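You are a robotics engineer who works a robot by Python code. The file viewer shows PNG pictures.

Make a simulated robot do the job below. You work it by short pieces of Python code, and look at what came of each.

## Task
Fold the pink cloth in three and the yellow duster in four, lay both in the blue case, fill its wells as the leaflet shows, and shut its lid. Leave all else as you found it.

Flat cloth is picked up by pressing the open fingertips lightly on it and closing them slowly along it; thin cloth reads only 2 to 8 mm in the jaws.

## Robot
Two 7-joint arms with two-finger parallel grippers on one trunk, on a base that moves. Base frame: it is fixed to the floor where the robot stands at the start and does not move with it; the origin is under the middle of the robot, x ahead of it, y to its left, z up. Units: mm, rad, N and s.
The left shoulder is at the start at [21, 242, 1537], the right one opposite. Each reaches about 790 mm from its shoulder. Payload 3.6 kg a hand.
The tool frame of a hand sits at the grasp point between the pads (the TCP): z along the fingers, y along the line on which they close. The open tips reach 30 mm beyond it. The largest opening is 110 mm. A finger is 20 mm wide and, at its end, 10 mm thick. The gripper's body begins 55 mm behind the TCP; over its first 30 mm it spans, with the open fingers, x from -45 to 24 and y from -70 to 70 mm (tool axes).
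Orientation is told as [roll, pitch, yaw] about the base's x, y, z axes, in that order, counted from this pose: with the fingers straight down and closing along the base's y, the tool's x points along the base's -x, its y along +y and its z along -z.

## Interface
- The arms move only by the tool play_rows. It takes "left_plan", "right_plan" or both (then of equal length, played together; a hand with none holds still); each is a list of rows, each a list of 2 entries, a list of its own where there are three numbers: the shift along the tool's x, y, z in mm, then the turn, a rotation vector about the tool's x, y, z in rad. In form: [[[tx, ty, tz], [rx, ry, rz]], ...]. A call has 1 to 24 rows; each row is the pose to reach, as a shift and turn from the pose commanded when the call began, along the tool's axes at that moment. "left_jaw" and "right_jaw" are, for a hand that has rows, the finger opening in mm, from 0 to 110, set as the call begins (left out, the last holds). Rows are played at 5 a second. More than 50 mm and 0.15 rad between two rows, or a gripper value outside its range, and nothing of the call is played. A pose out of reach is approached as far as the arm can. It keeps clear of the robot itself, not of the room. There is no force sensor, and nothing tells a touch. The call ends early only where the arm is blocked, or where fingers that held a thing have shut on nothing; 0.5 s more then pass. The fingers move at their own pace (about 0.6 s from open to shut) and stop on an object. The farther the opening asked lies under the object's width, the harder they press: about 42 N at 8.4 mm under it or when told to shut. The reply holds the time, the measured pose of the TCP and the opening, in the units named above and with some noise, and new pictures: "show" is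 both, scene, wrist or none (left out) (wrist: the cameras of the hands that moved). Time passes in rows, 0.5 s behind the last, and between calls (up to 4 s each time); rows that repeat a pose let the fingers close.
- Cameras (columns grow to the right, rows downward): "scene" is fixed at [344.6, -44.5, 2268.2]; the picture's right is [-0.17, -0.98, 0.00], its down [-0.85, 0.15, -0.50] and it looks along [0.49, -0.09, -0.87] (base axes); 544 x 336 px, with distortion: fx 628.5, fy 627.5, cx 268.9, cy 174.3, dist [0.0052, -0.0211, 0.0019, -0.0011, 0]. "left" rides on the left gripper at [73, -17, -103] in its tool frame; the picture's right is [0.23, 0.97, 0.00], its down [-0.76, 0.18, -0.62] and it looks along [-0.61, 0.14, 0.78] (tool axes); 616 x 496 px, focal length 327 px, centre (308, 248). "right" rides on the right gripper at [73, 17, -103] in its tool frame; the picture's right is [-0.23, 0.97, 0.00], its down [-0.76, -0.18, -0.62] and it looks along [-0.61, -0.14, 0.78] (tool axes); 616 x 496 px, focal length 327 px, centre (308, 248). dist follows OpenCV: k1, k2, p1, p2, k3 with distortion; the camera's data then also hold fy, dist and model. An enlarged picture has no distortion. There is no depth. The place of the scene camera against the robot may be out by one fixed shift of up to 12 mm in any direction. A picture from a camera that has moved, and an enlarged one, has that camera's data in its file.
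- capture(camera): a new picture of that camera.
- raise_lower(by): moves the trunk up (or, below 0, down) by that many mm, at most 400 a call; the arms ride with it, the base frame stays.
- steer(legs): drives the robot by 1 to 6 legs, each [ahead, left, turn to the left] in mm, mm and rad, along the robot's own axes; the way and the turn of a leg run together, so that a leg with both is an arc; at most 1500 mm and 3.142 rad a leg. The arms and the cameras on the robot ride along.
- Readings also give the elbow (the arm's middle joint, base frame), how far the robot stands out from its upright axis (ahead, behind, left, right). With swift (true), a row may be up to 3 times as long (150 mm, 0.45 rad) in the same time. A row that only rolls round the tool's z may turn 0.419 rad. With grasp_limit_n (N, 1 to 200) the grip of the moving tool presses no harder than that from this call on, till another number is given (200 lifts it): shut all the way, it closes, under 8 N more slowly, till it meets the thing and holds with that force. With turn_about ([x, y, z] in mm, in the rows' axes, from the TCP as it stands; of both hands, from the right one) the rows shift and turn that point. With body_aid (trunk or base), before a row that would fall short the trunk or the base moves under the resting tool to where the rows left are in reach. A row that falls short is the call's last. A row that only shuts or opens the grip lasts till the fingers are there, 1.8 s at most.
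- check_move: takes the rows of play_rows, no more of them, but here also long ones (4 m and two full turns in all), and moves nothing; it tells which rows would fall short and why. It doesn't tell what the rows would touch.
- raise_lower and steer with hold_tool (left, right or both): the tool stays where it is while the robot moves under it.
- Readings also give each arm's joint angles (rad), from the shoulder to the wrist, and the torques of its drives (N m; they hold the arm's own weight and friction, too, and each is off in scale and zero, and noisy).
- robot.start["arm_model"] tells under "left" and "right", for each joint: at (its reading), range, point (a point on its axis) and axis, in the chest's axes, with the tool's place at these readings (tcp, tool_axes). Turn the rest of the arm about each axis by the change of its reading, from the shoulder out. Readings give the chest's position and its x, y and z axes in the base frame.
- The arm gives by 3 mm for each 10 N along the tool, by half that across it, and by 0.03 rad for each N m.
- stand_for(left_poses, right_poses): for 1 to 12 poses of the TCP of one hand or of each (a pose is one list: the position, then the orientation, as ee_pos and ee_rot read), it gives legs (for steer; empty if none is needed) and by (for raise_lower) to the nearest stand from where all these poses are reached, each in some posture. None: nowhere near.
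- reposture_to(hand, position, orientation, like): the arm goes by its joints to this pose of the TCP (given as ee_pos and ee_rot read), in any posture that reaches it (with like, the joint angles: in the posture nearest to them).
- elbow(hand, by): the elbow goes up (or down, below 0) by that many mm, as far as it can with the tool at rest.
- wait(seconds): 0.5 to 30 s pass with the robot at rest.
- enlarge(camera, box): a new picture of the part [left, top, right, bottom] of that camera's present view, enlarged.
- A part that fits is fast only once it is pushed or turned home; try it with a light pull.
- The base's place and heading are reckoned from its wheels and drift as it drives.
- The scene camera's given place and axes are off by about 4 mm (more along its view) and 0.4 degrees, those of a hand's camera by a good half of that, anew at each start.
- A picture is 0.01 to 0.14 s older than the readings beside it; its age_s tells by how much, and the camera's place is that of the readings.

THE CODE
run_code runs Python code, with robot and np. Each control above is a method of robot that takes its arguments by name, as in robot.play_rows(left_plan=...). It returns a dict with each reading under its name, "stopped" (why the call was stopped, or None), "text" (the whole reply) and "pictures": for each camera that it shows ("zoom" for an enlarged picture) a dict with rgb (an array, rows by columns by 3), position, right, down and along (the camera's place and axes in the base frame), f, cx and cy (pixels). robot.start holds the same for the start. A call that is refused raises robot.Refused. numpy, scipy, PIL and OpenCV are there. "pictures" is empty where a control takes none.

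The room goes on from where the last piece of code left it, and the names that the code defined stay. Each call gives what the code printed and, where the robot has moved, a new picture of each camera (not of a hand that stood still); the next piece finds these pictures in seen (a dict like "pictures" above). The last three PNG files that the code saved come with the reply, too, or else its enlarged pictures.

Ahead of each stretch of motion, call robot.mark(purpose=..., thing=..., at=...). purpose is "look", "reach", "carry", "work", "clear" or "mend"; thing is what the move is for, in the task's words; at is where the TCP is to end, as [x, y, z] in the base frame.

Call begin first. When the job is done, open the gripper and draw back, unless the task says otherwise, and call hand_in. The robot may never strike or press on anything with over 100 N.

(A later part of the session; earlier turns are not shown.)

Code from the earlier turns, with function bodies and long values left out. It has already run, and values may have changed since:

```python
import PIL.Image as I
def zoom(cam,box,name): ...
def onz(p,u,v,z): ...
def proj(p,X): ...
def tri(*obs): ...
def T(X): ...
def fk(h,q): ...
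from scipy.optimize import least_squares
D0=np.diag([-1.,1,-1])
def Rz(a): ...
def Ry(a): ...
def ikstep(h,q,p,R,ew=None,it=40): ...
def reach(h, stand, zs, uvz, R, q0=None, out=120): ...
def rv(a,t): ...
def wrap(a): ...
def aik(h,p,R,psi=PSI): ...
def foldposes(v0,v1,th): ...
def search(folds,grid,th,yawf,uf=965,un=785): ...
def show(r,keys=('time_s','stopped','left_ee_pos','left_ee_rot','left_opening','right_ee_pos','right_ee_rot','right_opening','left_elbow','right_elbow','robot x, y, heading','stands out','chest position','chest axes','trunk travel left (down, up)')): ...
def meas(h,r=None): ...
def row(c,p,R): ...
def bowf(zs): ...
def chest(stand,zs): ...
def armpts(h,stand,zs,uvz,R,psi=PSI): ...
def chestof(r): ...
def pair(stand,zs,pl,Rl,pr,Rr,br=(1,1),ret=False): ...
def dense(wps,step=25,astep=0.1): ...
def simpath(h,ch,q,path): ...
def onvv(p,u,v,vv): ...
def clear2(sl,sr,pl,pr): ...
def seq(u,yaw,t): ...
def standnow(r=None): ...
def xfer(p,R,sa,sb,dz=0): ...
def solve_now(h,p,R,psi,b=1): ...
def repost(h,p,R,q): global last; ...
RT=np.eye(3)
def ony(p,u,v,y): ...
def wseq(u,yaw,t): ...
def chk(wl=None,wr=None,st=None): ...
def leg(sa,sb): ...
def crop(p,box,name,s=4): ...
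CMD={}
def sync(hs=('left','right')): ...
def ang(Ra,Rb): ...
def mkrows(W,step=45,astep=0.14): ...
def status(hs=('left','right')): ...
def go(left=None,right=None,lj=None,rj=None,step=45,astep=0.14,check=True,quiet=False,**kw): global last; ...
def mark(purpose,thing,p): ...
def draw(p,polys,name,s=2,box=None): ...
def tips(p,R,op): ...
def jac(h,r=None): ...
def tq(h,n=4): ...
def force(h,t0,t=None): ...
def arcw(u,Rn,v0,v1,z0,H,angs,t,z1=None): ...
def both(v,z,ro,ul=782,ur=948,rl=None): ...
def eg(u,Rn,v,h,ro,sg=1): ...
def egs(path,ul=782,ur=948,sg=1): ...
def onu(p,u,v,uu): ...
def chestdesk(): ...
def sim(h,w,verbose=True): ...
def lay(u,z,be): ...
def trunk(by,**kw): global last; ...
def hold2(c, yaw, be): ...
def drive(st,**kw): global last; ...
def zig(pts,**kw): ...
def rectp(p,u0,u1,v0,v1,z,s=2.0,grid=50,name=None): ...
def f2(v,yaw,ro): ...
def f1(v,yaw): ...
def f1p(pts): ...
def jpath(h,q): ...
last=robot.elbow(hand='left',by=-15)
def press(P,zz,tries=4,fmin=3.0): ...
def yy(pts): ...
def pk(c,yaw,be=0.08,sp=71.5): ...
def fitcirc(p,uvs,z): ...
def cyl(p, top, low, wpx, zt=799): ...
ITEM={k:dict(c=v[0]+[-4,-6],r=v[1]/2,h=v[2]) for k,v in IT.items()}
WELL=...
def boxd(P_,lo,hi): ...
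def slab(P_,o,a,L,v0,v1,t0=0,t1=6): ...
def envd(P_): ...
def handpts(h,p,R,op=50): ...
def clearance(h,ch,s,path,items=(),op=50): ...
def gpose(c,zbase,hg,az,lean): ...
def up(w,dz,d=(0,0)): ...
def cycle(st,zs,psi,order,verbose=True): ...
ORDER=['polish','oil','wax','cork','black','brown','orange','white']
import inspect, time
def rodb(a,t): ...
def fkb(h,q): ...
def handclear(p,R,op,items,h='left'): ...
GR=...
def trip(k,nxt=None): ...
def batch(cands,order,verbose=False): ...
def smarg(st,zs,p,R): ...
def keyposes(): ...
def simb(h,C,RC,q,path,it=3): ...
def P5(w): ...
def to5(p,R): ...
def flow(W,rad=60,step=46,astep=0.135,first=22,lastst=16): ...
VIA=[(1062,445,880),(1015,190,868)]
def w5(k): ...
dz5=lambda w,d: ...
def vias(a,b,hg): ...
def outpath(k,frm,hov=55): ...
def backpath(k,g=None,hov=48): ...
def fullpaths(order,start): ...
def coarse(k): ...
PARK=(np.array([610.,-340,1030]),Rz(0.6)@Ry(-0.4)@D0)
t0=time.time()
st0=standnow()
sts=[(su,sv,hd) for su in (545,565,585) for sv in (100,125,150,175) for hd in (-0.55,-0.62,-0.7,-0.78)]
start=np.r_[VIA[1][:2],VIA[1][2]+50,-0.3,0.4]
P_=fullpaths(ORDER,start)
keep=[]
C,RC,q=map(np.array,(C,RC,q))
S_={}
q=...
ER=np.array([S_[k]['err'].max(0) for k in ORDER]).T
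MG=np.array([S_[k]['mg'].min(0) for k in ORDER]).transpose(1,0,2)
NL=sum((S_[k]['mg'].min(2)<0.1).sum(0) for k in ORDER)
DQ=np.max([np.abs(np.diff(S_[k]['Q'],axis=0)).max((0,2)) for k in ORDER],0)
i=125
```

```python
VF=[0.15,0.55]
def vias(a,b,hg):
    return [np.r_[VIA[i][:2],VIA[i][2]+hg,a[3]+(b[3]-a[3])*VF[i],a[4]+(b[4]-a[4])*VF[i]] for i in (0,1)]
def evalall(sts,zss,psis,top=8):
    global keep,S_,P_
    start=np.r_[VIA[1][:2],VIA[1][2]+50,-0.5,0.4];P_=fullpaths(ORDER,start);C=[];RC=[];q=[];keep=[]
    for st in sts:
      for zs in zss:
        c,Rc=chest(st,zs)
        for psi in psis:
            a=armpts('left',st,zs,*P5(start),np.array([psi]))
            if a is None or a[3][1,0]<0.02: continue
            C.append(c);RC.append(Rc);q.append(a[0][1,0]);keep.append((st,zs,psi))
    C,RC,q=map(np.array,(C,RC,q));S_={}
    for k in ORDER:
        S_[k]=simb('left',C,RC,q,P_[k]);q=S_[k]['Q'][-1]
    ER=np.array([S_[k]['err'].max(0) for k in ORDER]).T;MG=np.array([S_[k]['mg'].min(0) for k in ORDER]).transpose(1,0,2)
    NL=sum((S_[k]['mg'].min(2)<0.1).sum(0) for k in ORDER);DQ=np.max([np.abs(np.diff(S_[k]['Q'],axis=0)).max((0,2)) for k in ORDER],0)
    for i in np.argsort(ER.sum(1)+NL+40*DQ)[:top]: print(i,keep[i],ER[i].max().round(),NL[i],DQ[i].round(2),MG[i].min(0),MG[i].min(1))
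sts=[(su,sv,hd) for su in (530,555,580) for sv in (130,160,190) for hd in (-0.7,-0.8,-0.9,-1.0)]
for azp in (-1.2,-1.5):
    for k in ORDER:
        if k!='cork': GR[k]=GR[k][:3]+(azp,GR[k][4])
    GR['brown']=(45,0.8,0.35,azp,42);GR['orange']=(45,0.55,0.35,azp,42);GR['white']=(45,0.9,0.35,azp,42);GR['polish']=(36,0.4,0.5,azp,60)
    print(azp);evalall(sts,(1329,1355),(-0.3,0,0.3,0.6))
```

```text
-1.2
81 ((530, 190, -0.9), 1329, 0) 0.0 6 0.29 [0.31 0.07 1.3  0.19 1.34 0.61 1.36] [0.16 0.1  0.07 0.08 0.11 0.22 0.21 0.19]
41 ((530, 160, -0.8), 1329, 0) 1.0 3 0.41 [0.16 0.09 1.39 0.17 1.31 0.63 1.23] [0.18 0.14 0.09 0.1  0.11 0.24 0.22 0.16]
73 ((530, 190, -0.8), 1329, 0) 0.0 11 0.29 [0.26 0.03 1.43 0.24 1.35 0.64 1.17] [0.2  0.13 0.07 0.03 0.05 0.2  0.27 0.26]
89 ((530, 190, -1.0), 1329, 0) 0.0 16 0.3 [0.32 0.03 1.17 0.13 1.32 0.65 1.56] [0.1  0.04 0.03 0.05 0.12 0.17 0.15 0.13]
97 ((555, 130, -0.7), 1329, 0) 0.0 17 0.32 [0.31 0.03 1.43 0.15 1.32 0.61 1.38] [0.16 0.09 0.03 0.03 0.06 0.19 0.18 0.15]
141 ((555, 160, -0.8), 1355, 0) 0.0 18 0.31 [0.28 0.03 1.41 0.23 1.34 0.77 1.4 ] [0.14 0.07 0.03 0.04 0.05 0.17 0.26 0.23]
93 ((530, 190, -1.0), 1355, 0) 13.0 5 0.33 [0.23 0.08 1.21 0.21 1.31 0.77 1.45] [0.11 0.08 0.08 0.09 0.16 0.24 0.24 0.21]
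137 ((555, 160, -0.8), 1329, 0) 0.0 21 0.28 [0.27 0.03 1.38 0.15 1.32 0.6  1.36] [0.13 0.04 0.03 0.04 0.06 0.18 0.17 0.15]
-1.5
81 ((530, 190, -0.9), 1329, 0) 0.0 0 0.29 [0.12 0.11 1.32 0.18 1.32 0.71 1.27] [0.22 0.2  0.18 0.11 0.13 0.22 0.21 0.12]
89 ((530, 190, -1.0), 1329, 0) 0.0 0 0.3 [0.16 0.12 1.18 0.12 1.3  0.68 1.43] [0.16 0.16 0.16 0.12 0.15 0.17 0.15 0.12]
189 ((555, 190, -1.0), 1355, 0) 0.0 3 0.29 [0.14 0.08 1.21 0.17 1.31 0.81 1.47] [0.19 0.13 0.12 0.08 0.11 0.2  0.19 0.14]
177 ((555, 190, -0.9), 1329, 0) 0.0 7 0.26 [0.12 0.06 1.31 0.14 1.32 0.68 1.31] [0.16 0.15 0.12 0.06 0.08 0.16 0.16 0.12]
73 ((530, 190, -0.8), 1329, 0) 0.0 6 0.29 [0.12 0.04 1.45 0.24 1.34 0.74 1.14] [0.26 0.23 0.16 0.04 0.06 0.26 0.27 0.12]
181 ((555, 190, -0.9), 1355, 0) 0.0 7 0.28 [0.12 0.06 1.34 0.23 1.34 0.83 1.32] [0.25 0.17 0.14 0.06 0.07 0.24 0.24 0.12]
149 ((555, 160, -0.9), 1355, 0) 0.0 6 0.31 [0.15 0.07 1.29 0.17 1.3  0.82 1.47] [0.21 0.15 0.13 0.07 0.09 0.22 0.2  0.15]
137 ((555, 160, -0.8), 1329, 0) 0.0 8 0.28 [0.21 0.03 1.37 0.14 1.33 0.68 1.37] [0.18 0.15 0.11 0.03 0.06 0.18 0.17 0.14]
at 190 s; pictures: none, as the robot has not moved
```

```python
GR={'polish':(57,0.35,0.45,-1.45,46),'oil':(57,0.95,0.5,-1.45,42),'wax':(34,-0.5,0.4,-0.85,66),'cork':(41,0.582,0.55,-1.571,90),'black':(49,-0.55,0.35,-1.45,38),'brown':(49,0.85,0.35,-1.45,40),'orange':(49,0.55,0.35,-1.45,40),'white':(49,0.9,0.35,-1.45,40)}
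evalall([(su,sv,hd) for su in (525,540) for sv in (170,185,200) for hd in (-0.88,-0.94,-1.0)],(1329,),(-0.15,0,0.15,0.3),top=6)
STW=(535,188,-0.94)
evalall([STW],(1329,),(0.,0.15))
ch=chest(STW,1329);left=list(ORDER)
for k in ORDER:
    left.remove(k);s={a:S_[k][a][:,0] for a in ('E','W')}
    print(k,clearance('left',ch,s,P_[k],left,GR[k][4]),s['E'].min(0).round(),s['E'].max(0).round())
# first stretch by joints
pL,RL_=xfer(*CMD['left'],standnow(),STW);pR,RR_=xfer(*CMD['right'],standnow(),STW);print(pL,pR,to5(pR,RR_))
for tgt in (np.r_[VIA[1][:2],VIA[1][2]+60,-0.5,0.4],np.r_[VIA[0][:2],VIA[0][2]+70,0.05,0.45]):
    q=armpts('left',STW,1329,*P5(tgt),np.array([0.]))[0][1,0];q0=np.array(last['left_joint angles']);print(q)
    for s in np.linspace(0,1,7):
        t,Rt,pts,_=fk('left',q0+(q-q0)*s);print('  ',(ch[1]@t+ch[0]).round(),(ch[1]@pts[3]+ch[0]).round(),(ch[1]@Rt)[:,2])
print(S_['polish']['Q'][:14,0])
for park in ([610,-250,1030,0.35,0.5],[600,-230,1030,0.2,0.5],[620,-300,1020,0.55,0.5]):
    s=simb('right',ch[0][None],ch[1][None],np.array([last['right_joint angles']]),dense([(pR,RR_),P5(park)],20,0.08));p,R=P5(park)
    print(park,s['err'].max().round(),s['mg'][:,0].min(0),s['E'][-1,0].round(),'cam',(p+R@[73,17,-103]).round())
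```

```text
28 ((525, 200, -0.94), 1329, -0.15) 0.0 25 0.27 [0.03 0.03 1.25 0.16 1.28 0.7  1.02] [0.13 0.14 0.03 0.05 0.17 0.21 0.07 0.03]
32 ((525, 200, -1.0), 1329, -0.15) 0.0 29 0.27 [0.03 0.03 1.16 0.13 1.27 0.68 1.11] [0.11 0.11 0.03 0.05 0.2  0.18 0.05 0.03]
12 ((525, 185, -0.88), 1329, -0.15) 0.0 29 0.28 [0.03 0.03 1.31 0.18 1.27 0.71 0.95] [0.13 0.14 0.03 0.05 0.16 0.23 0.04 0.03]
16 ((525, 185, -0.94), 1329, -0.15) 0.0 29 0.28 [0.03 0.03 1.22 0.14 1.26 0.69 1.07] [0.11 0.12 0.03 0.05 0.19 0.19 0.03 0.03]
17 ((525, 185, -0.94), 1329, 0) 0.0 29 0.28 [0.03 0.09 1.28 0.14 1.19 0.7  1.07] [0.15 0.15 0.09 0.11 0.06 0.11 0.03 0.03]
21 ((525, 185, -1.0), 1329, 0) 0.0 29 0.29 [0.03 0.08 1.19 0.1  1.19 0.68 1.18] [0.11 0.12 0.08 0.1  0.07 0.11 0.03 0.03]
0 ((535, 188, -0.94), 1329, 0.0) 0.0 34 0.27 [0.03 0.06 1.27 0.13 1.2  0.68 1.06] [0.13 0.13 0.06 0.08 0.04 0.1  0.03 0.03]
1 ((535, 188, -0.94), 1329, 0.15) 0.0 38 0.28 [0.03 0.17 1.33 0.13 1.16 0.68 1.06] [0.13 0.13 0.11 0.16 0.03 0.09 0.03 0.03]
polish {'back': 24, 'leaf': 28} [ 679.  275. 1016.] [ 898.  481. 1109.]
oil {'wall': 26, 'back': 23} [ 670.  223. 1017.] [ 915.  474. 1117.]
wax {'leaf': 20, 'table': 21} [ 713.  136. 1015.] [ 767.  554. 1146.]
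cork {'wall': 10, 'leaf': 29, 'table': 27} [ 677.  115. 1015.] [ 792.  546. 1134.]
black {'leaf': 28, 'orange': 13} [ 748.  119. 1020.] [ 891.  590. 1212.]
brown {'white': 19} [ 755.  168. 1029.] [ 892.  583. 1194.]
orange {} [ 781.  206. 1037.] [ 935.  591. 1241.]
white {} [ 716.  247. 1030.] [ 923.  590. 1226.]
[712.57 -23.05 965.  ] [ 593.18 -175.09  950.  ] [ 596.14 -175.48  930.22   -0.13    0.15]
[-0.31 -0.01  0.46  2.33  0.77 -1.96  0.71]
   [714. -23. 966.] [ 907.  180. 1083.] [ 0.07 -0.07 -0.99]
   [714. -57. 999.] [ 878.  202. 1058.] [-0.1  -0.22 -0.97]
   [ 751.  -76. 1019.] [ 847.  229. 1038.] [-0.17 -0.37 -0.92]
   [ 815.  -69. 1019.] [ 816.  261. 1024.] [-0.12 -0.47 -0.87]
   [891. -23. 999.] [ 782.  296. 1016.] [ 0.01 -0.5  -0.87]
   [961.  65. 968.] [ 747.  335. 1017.] [ 0.18 -0.41 -0.89]
   [1008.  194.  946.] [ 711.  374. 1027.] [ 0.34 -0.19 -0.92]
[-0.3  -0.04  1.28  2.21  1.05 -1.95  0.55]
   [714. -23. 966.] [ 907.  180. 1083.] [ 0.07 -0.07 -0.99]
   [ 742.  -76. 1017.] [ 880.  200. 1060.] [-0.14 -0.25 -0.96]
   [ 823.  -91. 1043.] [ 853.  228. 1040.] [-0.19 -0.44 -0.88]
   [ 931.  -48. 1033.] [ 823.  262. 1025.] [-0.09 -0.56 -0.82]
   [1027.   63.  997.] [ 789.  303. 1017.] [ 0.12 -0.54 -0.83]
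   [1075.  237.  963.] [ 750.  347. 1018.] [ 0.32 -0.34 -0.88]
   [1053.  444.  968.] [ 707.  390. 1032.] [ 0.43  0.02 -0.9 ]
[[-0.3  -0.07  0.45  2.3   0.64 -1.89  0.76]
 [-0.3  -0.1   0.47  2.31  0.57 -1.88  0.83]
 [-0.32 -0.12  0.55  2.31  0.56 -1.86  0.89]
 [-0.35 -0.11  0.66  2.32  0.61 -1.84  0.91]
 [-0.4  -0.08  0.78  2.3   0.7  -1.81  0.9 ]
 [-0.44 -0.04  0.9   2.26  0.78 -1.78  0.88]
 [-0.47  0.01  1.    2.2   0.86 -1.76  0.87]
 [-0.47  0.1   1.08  2.09  0.92 -1.75  0.85]
 [-0.44  0.21  1.13  1.96  0.96 -1.75  0.84]
 [-0.41  0.34  1.16  1.8   0.98 -1.73  0.82]
 [-0.37  0.46  1.18  1.63  0.98 -1.69  0.77]
 [-0.33  0.59  1.19  1.43  0.97 -1.63  0.72]
 [-0.29  0.67  1.16  1.24  0.93 -1.5   0.64]
 [-0.28  0.67  1.13  1.17  0.9  -1.42  0.6 ]]
[610, -250, 1030, 0.35, 0.5] 0.0 [1.37 0.92 2.02 0.33 1.04 0.63 2.28] [ 280. -171. 1089.] cam [ 489. -276. 1103.]
[600, -230, 1030, 0.2, 0.5] 0.0 [1.36 0.93 2.03 0.28 1.15 0.63 2.27] [ 261. -154. 1084.] cam [ 476. -238. 1103.]
[620, -300, 1020, 0.55, 0.5] 0.0 [1.38 0.92 2.02 0.36 0.93 0.63 2.3 ] [ 313. -196. 1102.] cam [ 506. -350. 1093.]
at 190 s; pictures: none, as the robot has not moved
```

```python
GR['wax']=(34,-0.5,0.4,-1.45,66)
c,Rc=chestdesk();p,R=CMD['left'];ps=np.arange(-0.2,1.6,0.1)
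q,E,W,mg=aik('left',Rc.T@(p-c),Rc.T@R,ps)
ch=chest(STW,1329);P_=fullpaths(ORDER,to5(pL,RL_));ok=mg[1]>0.03;qq=q[1][ok];n=len(qq);S_={}
for k in ORDER:
    S_[k]=simb('left',np.tile(ch[0],(n,1)),np.tile(ch[1],(n,1,1)),qq,P_[k]);qq=S_[k]['Q'][-1]
for j,i in enumerate(np.where(ok)[0]):
    print(ps[i].round(1),q[1,i],(Rc@E[i]+c).round(),max(S_[k]['err'][:,j].max() for k in ORDER).round(),np.array([S_[k]['mg'][:,j].min() for k in ORDER]))
```

```text
-0.2 [-0.13 -0.35 -0.59  2.06  0.57 -2.6   1.55] [ 617.  176. 1041.] 0.0 [0.1  0.13 0.03 0.03 0.03 0.09 0.03 0.03]
-0.1 [-0.08 -0.29 -0.63  2.06  0.74 -2.71  1.72] [ 638.  186. 1033.] 0.0 [0.13 0.13 0.03 0.03 0.03 0.09 0.03 0.03]
0.0 [-0.03 -0.22 -0.68  2.06  0.92 -2.81  1.91] [ 659.  195. 1026.] 1.0 [0.07 0.13 0.03 0.03 0.03 0.09 0.03 0.03]
0.7 [ 0.41  0.16 -1.07  2.06  1.58 -2.81  2.6 ] [ 820.  230. 1041.] 40.0 [0.03 0.09 0.03 0.03 0.22 0.03 0.16 0.03]
0.8 [ 0.49  0.19 -1.14  2.06  1.57 -2.7   2.6 ] [ 842.  230. 1051.] 40.0 [0.03 0.09 0.03 0.03 0.22 0.03 0.16 0.03]
0.9 [ 0.56  0.23 -1.21  2.06  1.57 -2.6   2.6 ] [ 863.  229. 1063.] 40.0 [0.03 0.09 0.03 0.03 0.22 0.03 0.16 0.03]
1.0 [ 0.65  0.25 -1.28  2.06  1.56 -2.5   2.6 ] [ 883.  226. 1076.] 40.0 [0.03 0.09 0.03 0.03 0.22 0.03 0.16 0.03]
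1.1 [ 0.73  0.27 -1.36  2.06  1.56 -2.4   2.6 ] [ 901.  223. 1091.] 40.0 [0.03 0.09 0.03 0.03 0.22 0.03 0.16 0.03]
1.2 [ 0.81  0.29 -1.44  2.06  1.56 -2.3   2.61] [ 918.  218. 1108.] 40.0 [0.03 0.09 0.03 0.03 0.22 0.03 0.16 0.03]
1.3 [ 0.9   0.29 -1.52  2.06  1.55 -2.2   2.61] [ 934.  212. 1126.] 40.0 [0.03 0.08 0.03 0.03 0.22 0.03 0.16 0.03]
1.4 [ 0.99  0.29 -1.6   2.06  1.55 -2.1   2.61] [ 947.  204. 1144.] 187.0 [0.03 0.06 0.03 0.03 0.22 0.03 0.16 0.03]
1.5 [ 1.07  0.29 -1.68  2.06  1.55 -2.    2.61] [ 958.  196. 1164.] 40.0 [0.03 0.08 0.03 0.03 0.22 0.03 0.16 0.03]
at 190 s; pictures: none, as the robot has not moved
```

```python
STW=(533,188,-0.93)
mark('reach','polish bottle',xfer(*CMD['left'],standnow(),STW)[0])
drive(STW)
print(last['text'])
```

```text
stand [537.37 193.51 -94.83] {'left': array([711.61, -21.59, 964.9 ]), 'right': array([ 592.28, -173.48,  950.1 ])} 59.6 60.2
time_s: 191.3
left_ee_pos: [602.8, -378.8, 964.9]
left_ee_rot: [0.002, -0.1, -1.314]
left_opening: 59.6
left_joint angles: [0.681, 0.262, -1.316, 2.065, 1.564, -2.457, 2.608]
left_joint torques: [8.69, -2.95, 4.39, 4.67, 0.06, 0.01, 0.06]
left_elbow: [873.0, -302.2, 1083.0]
right_ee_pos: [423.0, -449.4, 950.1]
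right_ee_rot: [0.0, -0.148, -0.665]
right_opening: 60.2
right_joint angles: [0.211, 0.492, -0.588, 2.159, 1.368, -2.281, 0.826]
right_joint torques: [7.84, 1.51, 2.71, 5.14, 0.12, 0.1, 0.01]
right_elbow: [194.0, -249.0, 1053.1]
trunk travel left (down, up): [-442.0, 321.0]
robot x, y, heading: [561.4, -105.1, -1.479]
stands out: [380.0, 320.0, 360.0, 450.0]
chest position: [557.9, -124.7, 1328.4]
chest axes: [[0.0965, -0.994, -0.0515], [0.9953, 0.0966, 0.0007], [0.0043, -0.0513, 0.9987]]
at 191 s; pictures: scene, right, left
```

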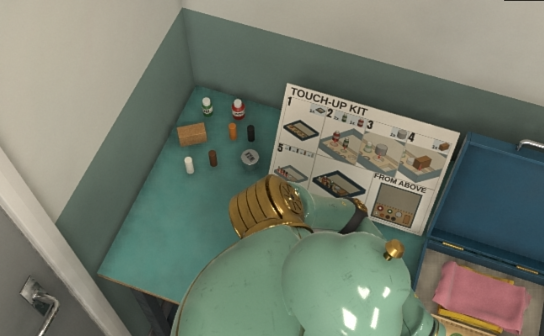

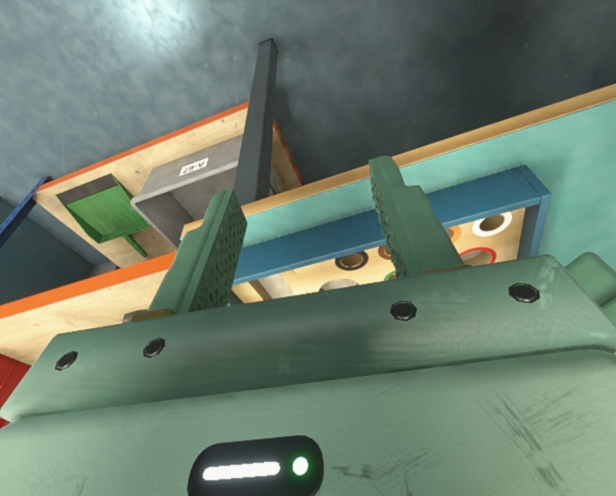

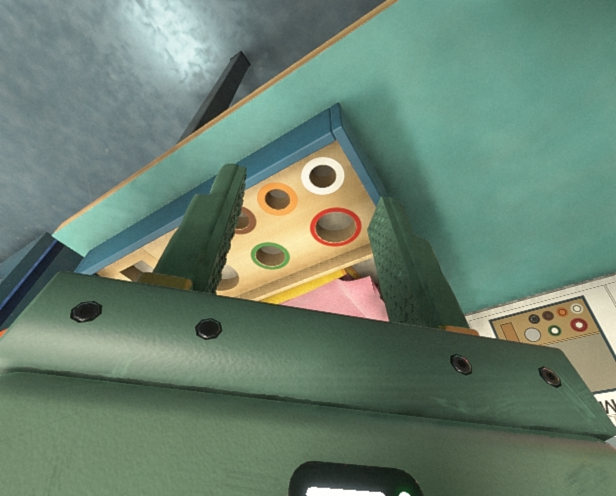

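```python
L40=seen['left'];R40=seen['right'];S40=seen['scene']
ZA=zoom('scene',[415,230,544,336],'a.png')
ZB=zoom('scene',[400,110,544,270],'b.png')
ZL40=zoom('left',[230,135,400,305],'c.png')
print(ZA['rgb'].shape,ZB['rgb'].shape,ZL40['rgb'].shape)
```

```text
(333, 544, 3) (333, 544, 3) (496, 616, 3)
at 191 s; pictures: a.png, b.png, c.png
```

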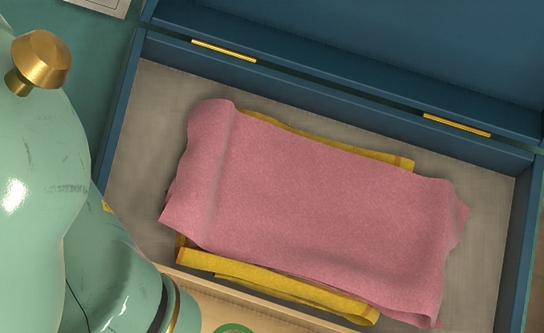

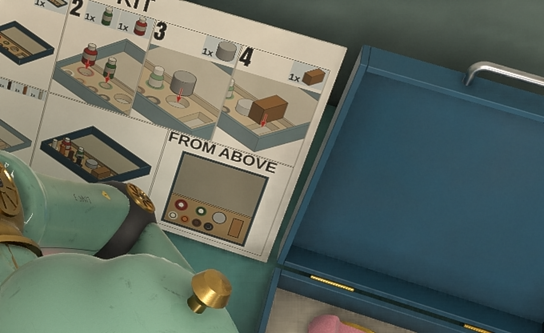

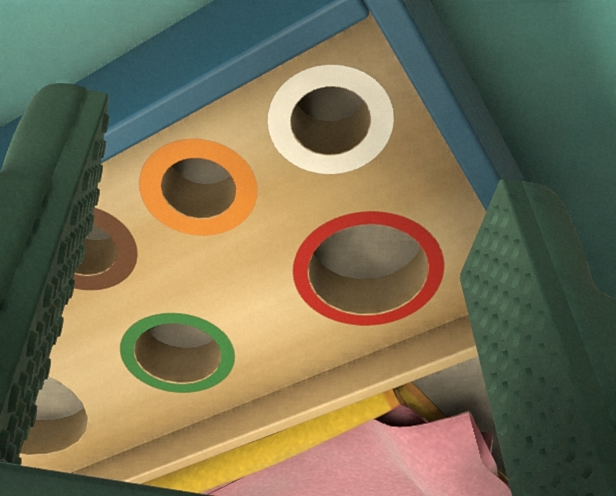

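```python
from scipy import ndimage as ndi
def projn(p,X):
    X=np.asarray(X,float)@RT.T-np.array(p['position']);c=np.stack([X@np.array(p['right']),X@np.array(p['down']),X@np.array(p['along'])],-1)
    return np.stack([p['cx']+p['f']*c[...,0]/c[...,2],p['cy']+p['f']*c[...,1]/c[...,2]],-1)
def samp(p,uv,sig=0.8):
    im=ndi.gaussian_filter(p['rgb'].astype(float),(sig,sig,0))
    return np.stack([ndi.map_coordinates(im[...,k],[uv[...,1],uv[...,0]],order=1,mode='nearest') for k in range(3)],-1)
def fitring(p,c,z,r,w=3.0,angs=None,fixr=False,thr=0.35,minq=4,its=(1,0.5,0.3)):
    c=np.array(c,float);A=np.linspace(0,2*np.pi,120,endpoint=False) if angs is None else np.array(angs)
    n=np.c_[np.cos(A),np.sin(A)];H,W_=p['rgb'].shape[:2]
    for f in its:
        d=np.arange(-w*f,w*f+1e-6,0.1);XY=c+n[:,None]*(r+d)[None,:,None]
        uv=projn(p,np.concatenate([XY,np.full(XY.shape[:2]+(1,),z)],-1));col=samp(p,uv)
        g=np.linalg.norm(np.gradient(col,axis=1),axis=2)*10;j=g.argmax(1);gm=g.max(1)
        ok=(j>0)&(j<len(d)-1)&(gm>minq)&(uv[...,0].min(1)>1)&(uv[...,0].max(1)<W_-2)&(uv[...,1].min(1)>1)&(uv[...,1].max(1)<H-2)
        Pn=c+n*(r+d[j])[:,None];Q=Pn[ok]
        s=least_squares(lambda x:np.linalg.norm(Q-x[:2],axis=1)-(r if fixr else x[2]),np.r_[c,r],loss='cauchy',f_scale=0.15).x
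        c=s[:2];r=r if fixr else s[2]
    e=np.linalg.norm(Q-c,axis=1)-r
    return c,r,int((abs(e)<thr).sum()),float(np.median(abs(e)))
def circ(c,z,r,a0=0,a1=2*np.pi,n=60): return [np.r_[c[0]+r*np.cos(a),c[1]+r*np.sin(a),z] for a in np.linspace(a0,a1,n)]
W2={}
for k,uv,ro,ri in (('polish',(368,268),24.5,19.5),('oil',(177,352),20,15),('white',(330,119),18,11),('orange',(198,186),18,11)):
    c=T(onz(ZL40,*uv,826))[:2];a=fitring(ZL40,c,826,ro);b=fitring(ZL40,a[0],826,ri,w=2);W2[k]=a[0];print(k,a,b,np.array(WELL[k]))
# divider: foot line and top edges
for uv in ((466,318),(200,426)): print('foot',T(onz(ZL40,*uv,826)))
for z in (834,838,842): print(z,[T(onz(ZL40,*uv,z))[:2] for uv in ((474,346),(200,454),(477,357),(200,463))])
park=[612,-205,1015,0.12,0.55];p,R=P5(park);cam=dict(position=RT@(p+R@[73,17,-103]),right=RT@R@[-0.23,0.97,0],down=RT@R@[-0.76,-0.18,-0.62],along=RT@R@[-0.61,-0.14,0.78],f=327,cx=308,cy=248)
print({k:projn(cam,np.r_[WELL[k],826]).round() for k in WELL})
sim('right',[P5(park)])
tg=np.r_[VIA[1][:2],VIA[1][2]+62,-0.45,0.42];q=solve_now('left',*P5(tg),0.05);print(q);print(jpath('left',q).round())
```

```text
polish (array([822.68, -64.1 ]), np.float64(24.179721638292936), 120, 0.09845995764358761) (array([822.83, -63.97]), np.float64(19.26500327363617), 105, 0.08438559803947143) [823.  -64.5]
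oil (array([ 822.37, -139.95]), np.float64(20.13555423070904), 120, 0.017277647038321575) (array([ 821.98, -139.6 ]), np.float64(14.857808362593653), 100, 0.10002018196249374) [ 822.5 -140.5]
white (array([768.44, -46.81]), np.float64(17.69564178503902), 120, 0.0032962654942974012) (array([768.37, -46.76]), np.float64(11.150684978142138), 120, 0.09645547070273253) [768.  -47.5]
orange (array([768.21, -92.4 ]), np.float64(17.746759958986217), 120, 0.004198851091711475) (array([768.1 , -92.15]), np.float64(11.018724584509444), 120, 0.09548408978983236) [768 -93]
foot [857.73 -45.56 826.  ]
foot [ 858.45 -155.67  826.  ]
834 [array([863.48, -46.23]), array([ 864.46, -159.07]), array([868.83, -47.52]), array([ 868.96, -162.27])]
838 [array([859.55, -45.  ]), array([ 860.51, -155.84]), array([864.8 , -46.26]), array([ 864.94, -158.98])]
842 [array([855.62, -43.76]), array([ 856.56, -152.6 ]), array([860.78, -45.  ]), array([ 860.91, -155.69])]
{'polish': array([416., 134.]), 'oil': array([355., 143.]), 'wax': array([298., 149.]), 'cork': array([239., 147.]), 'white': array([444.,  97.]), 'orange': array([401., 104.]), 'brown': array([359., 110.]), 'black': array([318., 117.])}
right err 0.0 mg [1.31, 0.92, 2.03, 0.24, 1.32, 0.65, 2.27] Emin [ 259.52 -125.87 1055.4 ] Emax [ 285.59 -119.32 1067.42] Wmax [ 553.38 -176.48 1194.01]
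[-0.33  0.03  0.42  2.34  0.74 -1.93  0.8 ]
[[ 711.  -22.  965.  905.  180. 1083.]
 [ 708.  -46.  989.  884.  198. 1063.]
 [ 725.  -64. 1007.  862.  219. 1046.]
 [ 761.  -72. 1015.  839.  242. 1033.]
 [ 810.  -63. 1012.  816.  268. 1023.]
 [ 867.  -33.  999.  792.  296. 1017.]
 [ 923.   20.  979.  767.  326. 1016.]
 [ 972.   96.  959.  742.  356. 1020.]
 [1008.  193.  948.  715.  387. 1029.]]
at 191 s; pictures: none, as the robot has not moved
```

```python
g,pl_=w5('polish')
mark('reach','red polish bottle',P5(g)[0])
repost('left',*P5(tg),q);sync(['left'])
def play(left=None,right=None,lj=None,rj=None,**kw):
    """left/right: ready lists of poses, one a row; the shorter is padded"""
    n=max(len(w) for w in (left,right) if w is not None)
    pad=lambda w: None if w is None else list(w)+[w[-1]]*(n-len(w))
    return go(left=pad(left),right=pad(right),lj=lj,rj=rj,step=49.5,astep=0.149,**kw)
cur=to5(*CMD['left']);v=vias(g,pl_,57)
wl=flow([cur,v[0],dz5(g,75),dz5(g,45)],rad=[70,30]);wr=flow([to5(*CMD['right']),park],step=14,astep=0.05,first=10,lastst=8)
print(len(wl),len(wr));s=sim('left',wl);print(clearance('left',chestdesk(),simpath('left',chestdesk(),last['left_joint angles'],wl),wl,ORDER[1:],46))
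```

```text
left None [-0.323, 0.021, 0.424, 2.346, 0.749, -1.941, 0.796] [1007.87  193.56  948.6 ] [ 714.54  384.57 1027.9 ]
13 10
left err 0.0 mg [0.58, 0.42, 1.42, 0.15, 1.83, 0.93, 2.2] Emin [ 687.2   391.43 1029.73] Emax [ 888.45  489.59 1110.24] Wmax [1171.35  540.98 1125.7 ]
{'back': 24}
at 195 s; pictures: scene, left
```

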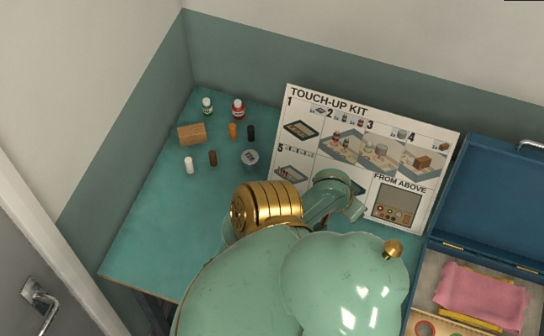

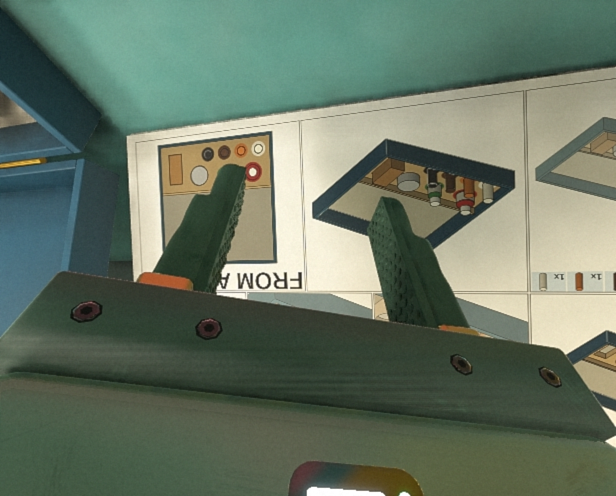

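```python
L41=seen['left']
for box,nm in (([140,110,310,250],'a.png'),([340,125,530,250],'b.png')):
    z_=robot.enlarge(camera='left',box=box)['pictures']['zoom'];I.fromarray(z_['rgb'][::-1,::-1]).save(nm)
print('leaflet foot',[T(onz(L41,*uv,803)) for uv in ((128,135),(600,69))])
play(left=wl,right=wr,lj=46)
```

```text
leaflet foot [array([1064.56,   -2.12,  803.  ]), array([1065.14,  351.73,  803.  ])]
t 197.9
left p [1247.36  570.42  924.6 ] dp [-1.64  1.1   1.59] drot(mrad) [ 2.06 -5.64 -0.28] open 45.6 q [-0.318, 0.675, 1.087, 1.161, 0.918, -1.367, 0.616] elb [ 885.49  484.66 1110.8 ]
right p [ 601.91 -204.7  1032.7 ] dp [0.28 1.55 0.65] drot(mrad) [-2.78  1.68 -0.85] open 60.2 q [0.164, 0.592, -0.276, 2.279, 1.538, -1.932, 0.286] elb [ 258.47 -126.47 1068.9 ]
at 198 s; pictures: scene, right, left, a.png, b.png
```

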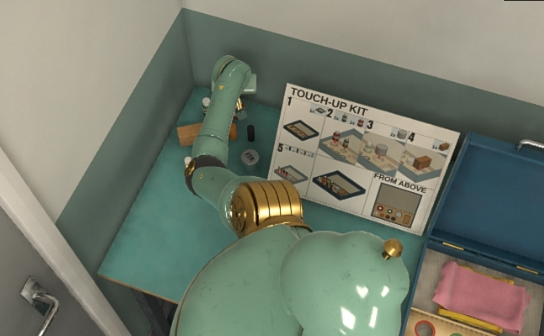

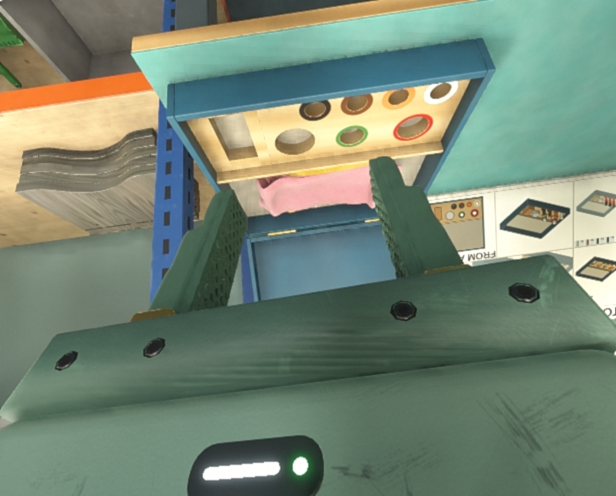

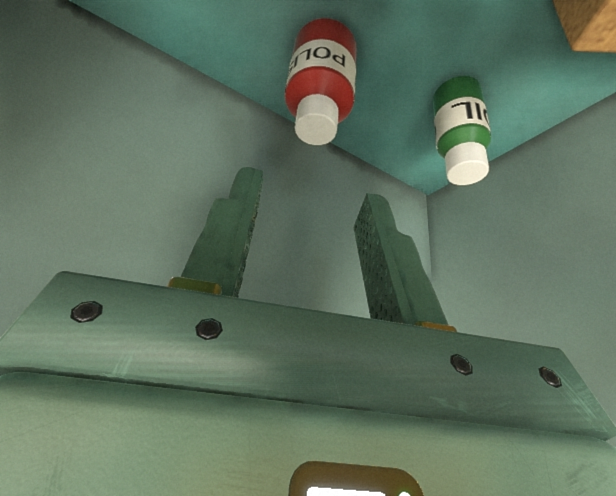

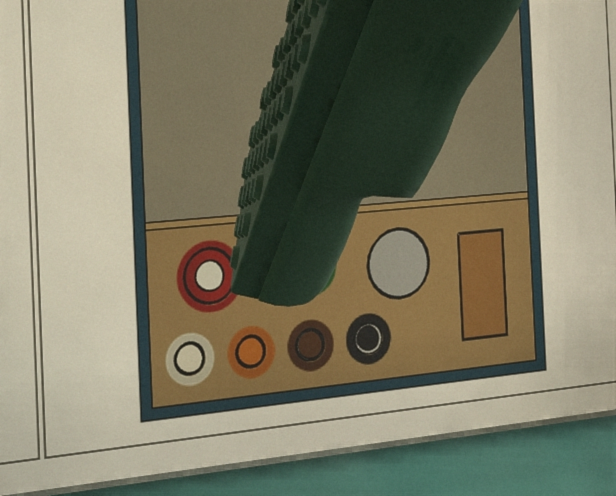

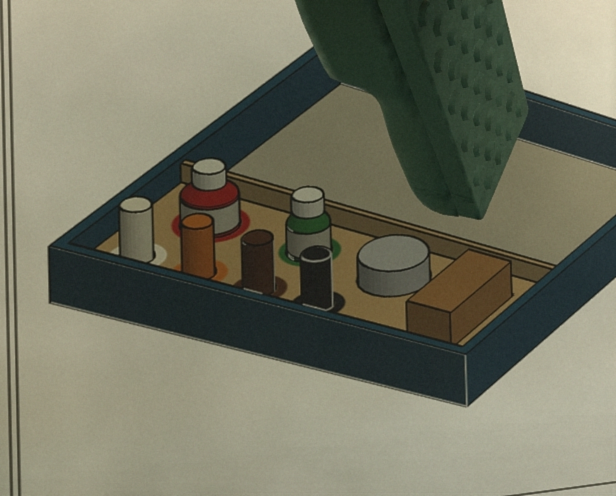

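```python
L42=seen['left'];R42=seen['right']
ZP1=zoom('left',[240,10,410,150],'a.png');ZO1=zoom('left',[390,62,550,192],'b.png')
print('walls',[T(onz(L42,*uv,803)).round() for uv in ((70,2),(200,72),(426,195),(500,158),(612,97))])
print('cork corners',[T(onz(L42,*uv,803+z)).round() for uv,z in (((571,50),49),((615,52),49),((556,5),0))])
```

```text
walls [array([1313.,  443.,  803.]), array([1312.,  514.,  803.]), array([1311.,  720.,  803.]), array([1246.,  725.,  803.]), array([1178.,  725.,  803.])]
cork corners [array([1171.,  633.,  852.]), array([1162.,  646.,  852.]), array([1173.,  647.,  803.])]
at 198 s; pictures: a.png, b.png
```

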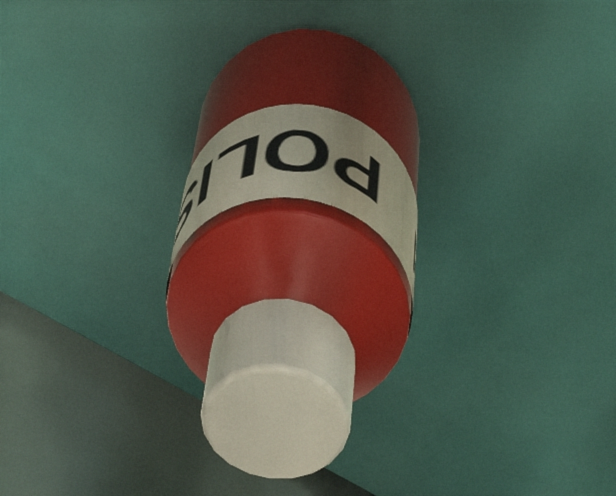

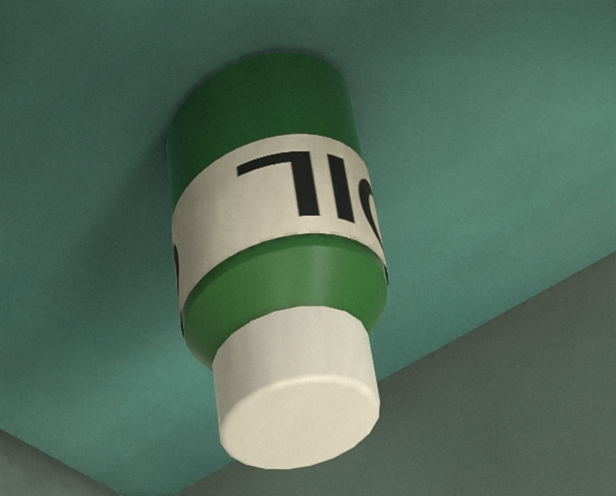

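```python
def camaz(p,c):
    o=T(np.array(p['position']));return np.arctan2(o[1]-c[1],o[0]-c[0])
def arc(p,c,half,far=False,n=80):
    a=camaz(p,c)+(np.pi if far else 0);return np.linspace(a-half,a+half,n)
def heightof(p,c,uvs,r=None):
    """height at which the image points form a level circle round c"""
    zs=np.arange(803,900,0.1);e=[]
    for z in zs:
        d=np.array([np.linalg.norm(T(onz(p,*uv,z))[:2]-c) for uv in uvs]);e.append(d.std() if r is None else np.abs(d-r).mean())
    z=zs[np.argmin(e)];return round(z,1),round(np.mean([np.linalg.norm(T(onz(p,*uv,z))[:2]-c) for uv in uvs]),2),round(min(e),2)
b=fitcirc(ZP1,[(205,100),(245,46),(305,29),(365,45),(405,85),(418,125)],803);b=fitring(ZP1,b[0],803,b[1]/2,w=1.5,angs=arc(ZP1,b[0],1.4));print(b)
print('cap top',heightof(ZP1,b[0],[(201,415),(215,455),(275,478),(335,458),(353,415)]),'cap foot',heightof(ZP1,b[0],[(212,335),(240,308),(280,298),(320,306),(348,335)]),'shoulder',heightof(ZP1,b[0],[(172,275),(215,218),(280,198),(360,222),(405,275)]))
b2=fitcirc(ZO1,[(170,130),(195,90),(240,60),(290,50),(330,63),(350,95)],803);b2=fitring(ZO1,b2[0],803,b2[1]/2,w=1.5,angs=arc(ZO1,b2[0],1.4));print(b2)
print('cap top',heightof(ZO1,b2[0],[(221,440),(240,463),(280,469),(345,452),(380,410)]),'cap foot',heightof(ZO1,b2[0],[(214,362),(245,325),(300,307),(345,311),(368,335)]))
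print(ITEM['polish'],ITEM['oil'])
```

```text
(array([1255.08,  570.66]), np.float64(17.83250427477325), 80, 0.04694858561911097)
cap top (np.float64(863.1), np.float64(10.65), np.float64(0.29)) cap foot (np.float64(851.1), np.float64(10.48), np.float64(0.18)) shoulder (np.float64(840.9), np.float64(17.61), np.float64(0.16))
(array([1230.56,  653.25]), np.float64(13.800150783195344), 78, 0.05009384989382948)
cap top (np.float64(863.6), np.float64(10.19), np.float64(0.09)) cap foot (np.float64(851.2), np.float64(10.31), np.float64(0.1))
{'c': array([1257.17,  572.3 ]), 'r': np.float64(18.5), 'h': np.float64(59.1)} {'c': array([1231.71,  656.21]), 'r': np.float64(14.3), 'h': np.float64(59.6)}
at 198 s; pictures: none, as the robot has not moved
```

```python
ITEM['polish'].update(c=b[0],r=17.8,h=60);ITEM['oil'].update(c=b2[0],r=13.8,h=60.5)
ZT=zoom('left',[215,130,425,300],'a.png');p,R=meas('left')
op=last['left_opening']
polys=[(t,(255,255,0)) for t in tips(p,R,op)]+[([p+R@np.array([x,sg*op/2,z]) for x,z in ((10,30),(10,-10),(-10,-10),(-10,30))],(255,0,255)) for sg in (1,-1)]
draw(ZT,polys,'a.png',s=2)
```

```text
at 198 s; pictures: a.png
```

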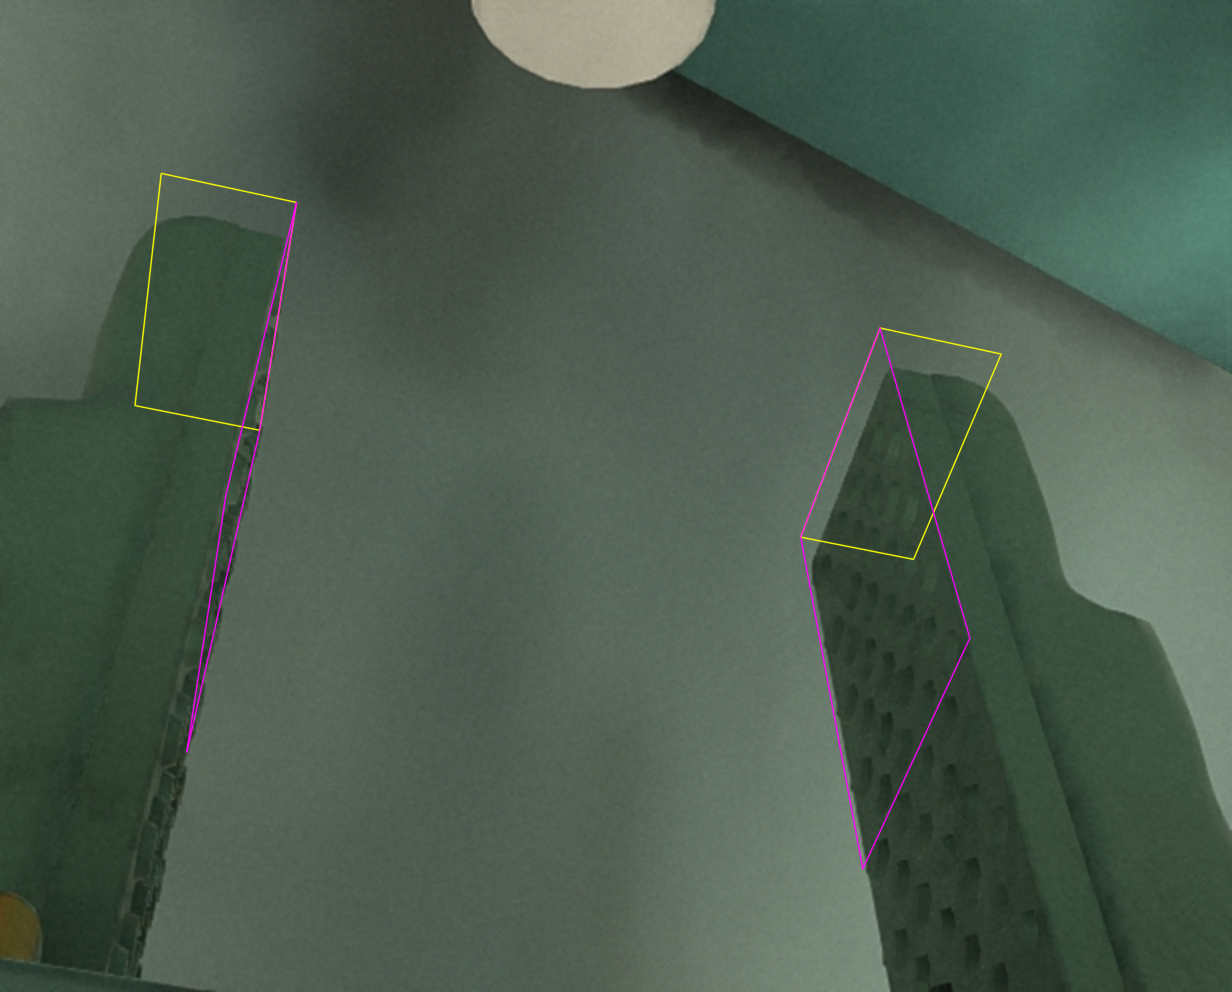

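```python
obs=[((10,-op/2,30),(145,119.5)),((10,op/2,30),(444,184)),((-10,op/2,30),(406,283))]
f=lambda d:np.concatenate([projn(ZT,p+R@(np.array(X)+d))-np.array(uv) for X,uv in obs])
s=least_squares(f,np.zeros(3));print(s.x,s.fun)
f2=lambda d:f(np.array([0,d[0],d[1]]));s=least_squares(f2,np.zeros(2));print(s.x,s.fun)
f3=lambda d:f(np.array([d[1],d[0],0]));s=least_squares(f3,np.zeros(2));print(s.x,s.fun)
```

```text
[-0.7   0.4  -4.36] [ 1.69 -1.09  0.42 -2.34 -2.37  3.77]
[ 0.18 -5.55] [ 0.04 -2.19  1.71 -2.78 -1.54  4.29]
[ 1.18 -2.92] [ 7.65  0.74 -3.55 -2.64 -4.81  0.32]
at 198 s; pictures: none, as the robot has not moved
```

```python
GR['polish']=(55.5,0.35,0.45,-1.45,46);GR['oil']=(55.5,0.95,0.5,-1.45,42);GR['wax']=(30,-0.5,0.4,-1.571,66);GR['cork']=(39,0.582,0.55,-1.571,90)
for k in ('black','brown','orange','white'): GR[k]=(46,)+GR[k][1:]
def gtarget(k):
    g,_=w5(k);R=P5(g)[1];g[:3]-=R@np.array([-0.7,0.4,0]);return g
g=gtarget('polish');G={'polish':g}
play(left=flow([to5(*CMD['left']),g],first=18,lastst=8))
p,R=meas('left');print(to5(p,R),g)
ZP2=zoom('left',[200,30,440,240],'a.png')
```

```text
t 198.8
left p [1245.5   567.47  878.  ] dp [-0.95  0.39  1.8 ] drot(mrad) [ 3.74 -5.02 -1.41] open 45.6 q [-0.267, 0.668, 1.012, 1.012, 0.852, -1.189, 0.532] elb [ 890.16  472.56 1105.1 ]
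[1253.77  570.51  860.04    0.35    0.46] [1254.62  570.06  858.2     0.35    0.45]
at 199 s; pictures: scene, left, a.png
```

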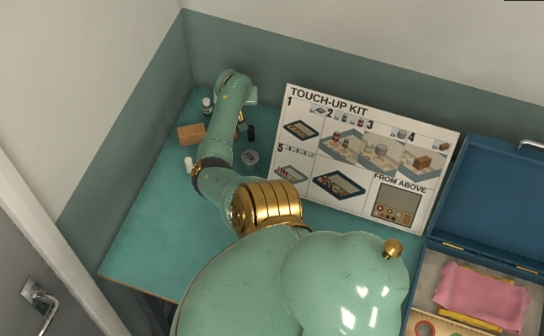

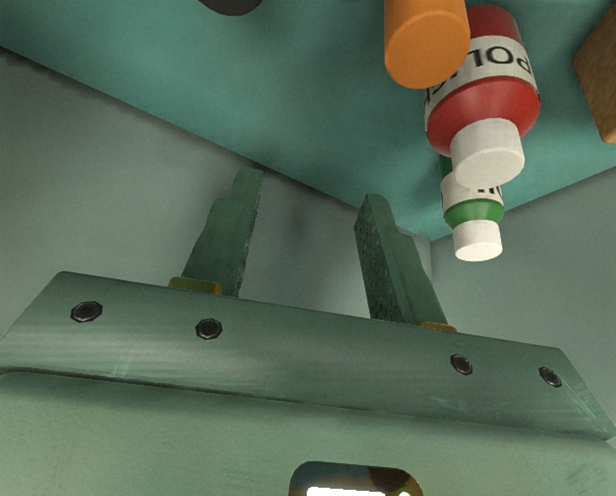

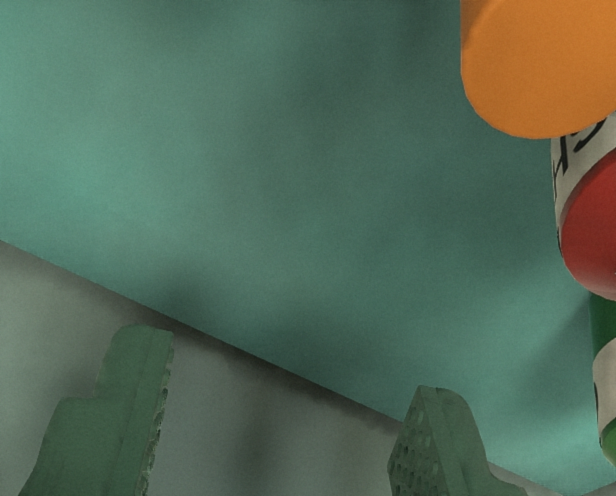

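```python
L43=seen['left'];print(last['text'])
print({k:v for k,v in L43.items() if k!='rgb'})
print('polish cap',T(onz(L43,489,166,863)),'oil cap',T(onz(L43,478,246,863.5)),'orange top',T(onz(L43,427,52,859)),'corner',T(onz(L43,430,240,803)),T(onz(L43,0,48,803)))
r=robot.capture(camera='left');I.fromarray(r['pictures']['left']['rgb']).save('a.png')
z_=zoom('scene',[165,60,295,185],'b.png')
z_=zoom('left',[360,0,616,280],'c.png')
```

```text
time_s: 198.8
left_ee_pos: [1361.4, -141.0, 878.0]
left_ee_rot: [0.002, -0.456, -0.183]
left_opening: 45.6
left_joint angles: [-0.267, 0.668, 1.012, 1.012, 0.852, -1.189, 0.532]
left_joint torques: [-0.51, 14.0, 3.71, 5.73, -0.07, 0.35, 0.08]
left_elbow: [1006.9, -43.0, 1105.1]
right_ee_pos: [415.6, -481.2, 1032.8]
right_ee_rot: [-0.003, -0.548, -0.41]
right_opening: 60.2
right_joint angles: [0.164, 0.592, -0.276, 2.279, 1.538, -1.932, 0.286]
right_joint torques: [7.35, 4.05, 3.14, 4.48, 0.21, 0.44, -0.04]
right_elbow: [158.9, -239.9, 1068.9]
left joints allow a turn about the tool's z of: [3.84, -3.84]
trunk travel left (down, up): [-442.0, 321.0]
robot x, y, heading: [561.4, -105.0, -1.477]
stands out: [410.0, 320.0, 830.0, 480.0]
chest position: [559.3, -123.6, 1328.3]
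chest axes: [[0.0966, -0.994, -0.0508], [0.9953, 0.0967, -0.0002], [0.0051, -0.0505, 0.9987]]
{'position': array([1249.3, -139. ,  938.5]), 'right': array([-0.03,  0.99, -0.1 ]), 'down': array([0.44, 0.1 , 0.89]), 'along': array([ 0.9 , -0.02, -0.44]), 'f': 327.3, 'cx': 308.0, 'cy': 248.0, 'age_s': 0.029}
polish cap [1191.6   600.11  863.  ] oil cap [1225.76  645.87  863.5 ] orange top [1179.4   556.85  859.  ] corner [1307.53  716.95  803.  ] [1312.38  429.65  803.  ]
at 199 s; pictures: a.png, b.png, c.png
```

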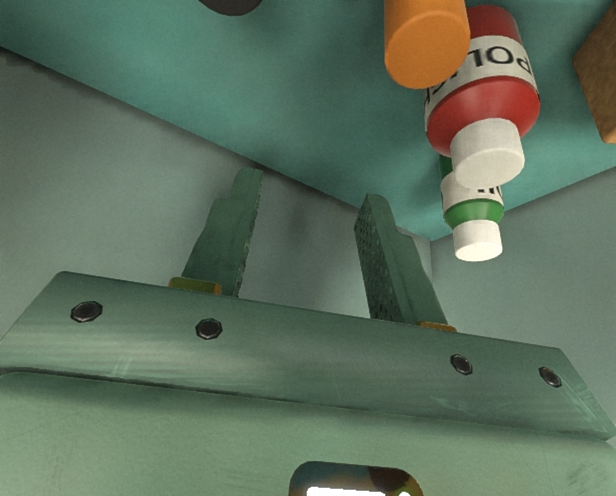

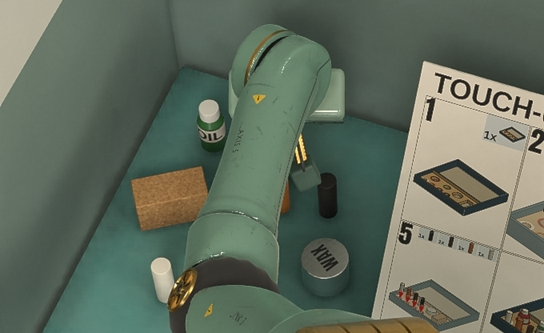

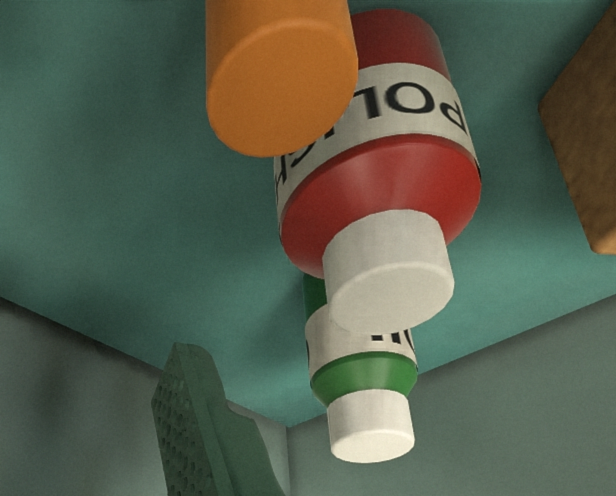

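```python
ZP3=z_
c=fitcirc(ZP3,[(327,300),(345,327),(385,333),(430,316),(454,285)],863);print('cap',c)
print('cap fit',fitring(ZP3,c[0],863,10.5,w=1.5,angs=arc(ZP3,c[0],1.5,far=True)))
print('base',fitcirc(ZP3,[(360,13),(385,9),(410,13),(432,26),(445,45)],803))
print('shoulder',fitcirc(ZP3,[(283,205),(320,163),(380,138),(440,137),(475,165)],841))
c=fitcirc(ZP3,[(330,443),(345,458),(372,462),(400,455),(414,437)],863.5);print('oil cap',c,fitring(ZP3,c[0],863.5,10.3,w=1.5,angs=arc(ZP3,c[0],1.5,far=True)))
for z in (859,861,863): print(z,'oil',fitcirc(ZP3,[(330,443),(345,458),(372,462),(400,455),(414,437)],z),'orange',fitcirc(ZP3,[(207,105),(225,145),(270,157),(325,132),(357,70),(300,18),(240,42)],z))
# oil cap from the two views
print(tri((ZO1,300,424),(ZP3,372,440)),T(tri((ZO1,300,424),(ZP3,372,440))[0]))
print('cork corner',T(tri((L42,571,50),(L43,609,143))[0]))
sc=seen['scene']
for k in ('oil','cork','white','wax','black'): print(k,proj(sc,RT@np.r_[ITEM[k]['c']+[4,7],799+ITEM[k]['h']]))
im0=S40['rgb'][70:190,165:295];im1=sc['rgb'][70:190,165:295]
I.fromarray(np.hstack([im0,im1])).resize((1300,600),I.LANCZOS).save('a.png')
```

```text
cap (array([1192.66,  600.91]), np.float64(20.8), np.float64(0.3))
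cap fit (array([1193.  ,  601.99]), np.float64(9.851661928340851), 72, 0.052545664316777874)
base (array([1194.19,  602.49]), np.float64(38.8), np.float64(0.05))
shoulder (array([1193.22,  601.23]), np.float64(35.9), np.float64(0.1))
oil cap (array([1229.08,  650.92]), np.float64(21.0), np.float64(0.52)) (array([1229.72,  651.9 ]), np.float64(9.934464089601338), 76, 0.05113173604269239)
859 oil (array([1233.96,  659.23]), np.float64(22.2), np.float64(0.56)) orange (array([1179.88,  556.94]), np.float64(19.2), np.float64(0.06))
861 oil (array([1231.79,  655.53]), np.float64(21.7), np.float64(0.54)) orange (array([1179.07,  555.82]), np.float64(18.7), np.float64(0.06))
863 oil (array([1229.63,  651.84]), np.float64(21.1), np.float64(0.53)) orange (array([1178.26,  554.7 ]), np.float64(18.3), np.float64(0.06))
(array([1400.69,  -54.15,  855.66]), [0.0, 0.0]) [1235.42  662.26  855.66]
cork corner [1170.62  635.99  848.55]
oil [206.29 100.79]
cork [190.81 129.4 ]
white [187.3  159.88]
wax [249.4  156.59]
black [250.21 127.51]
at 199 s; pictures: a.png
```

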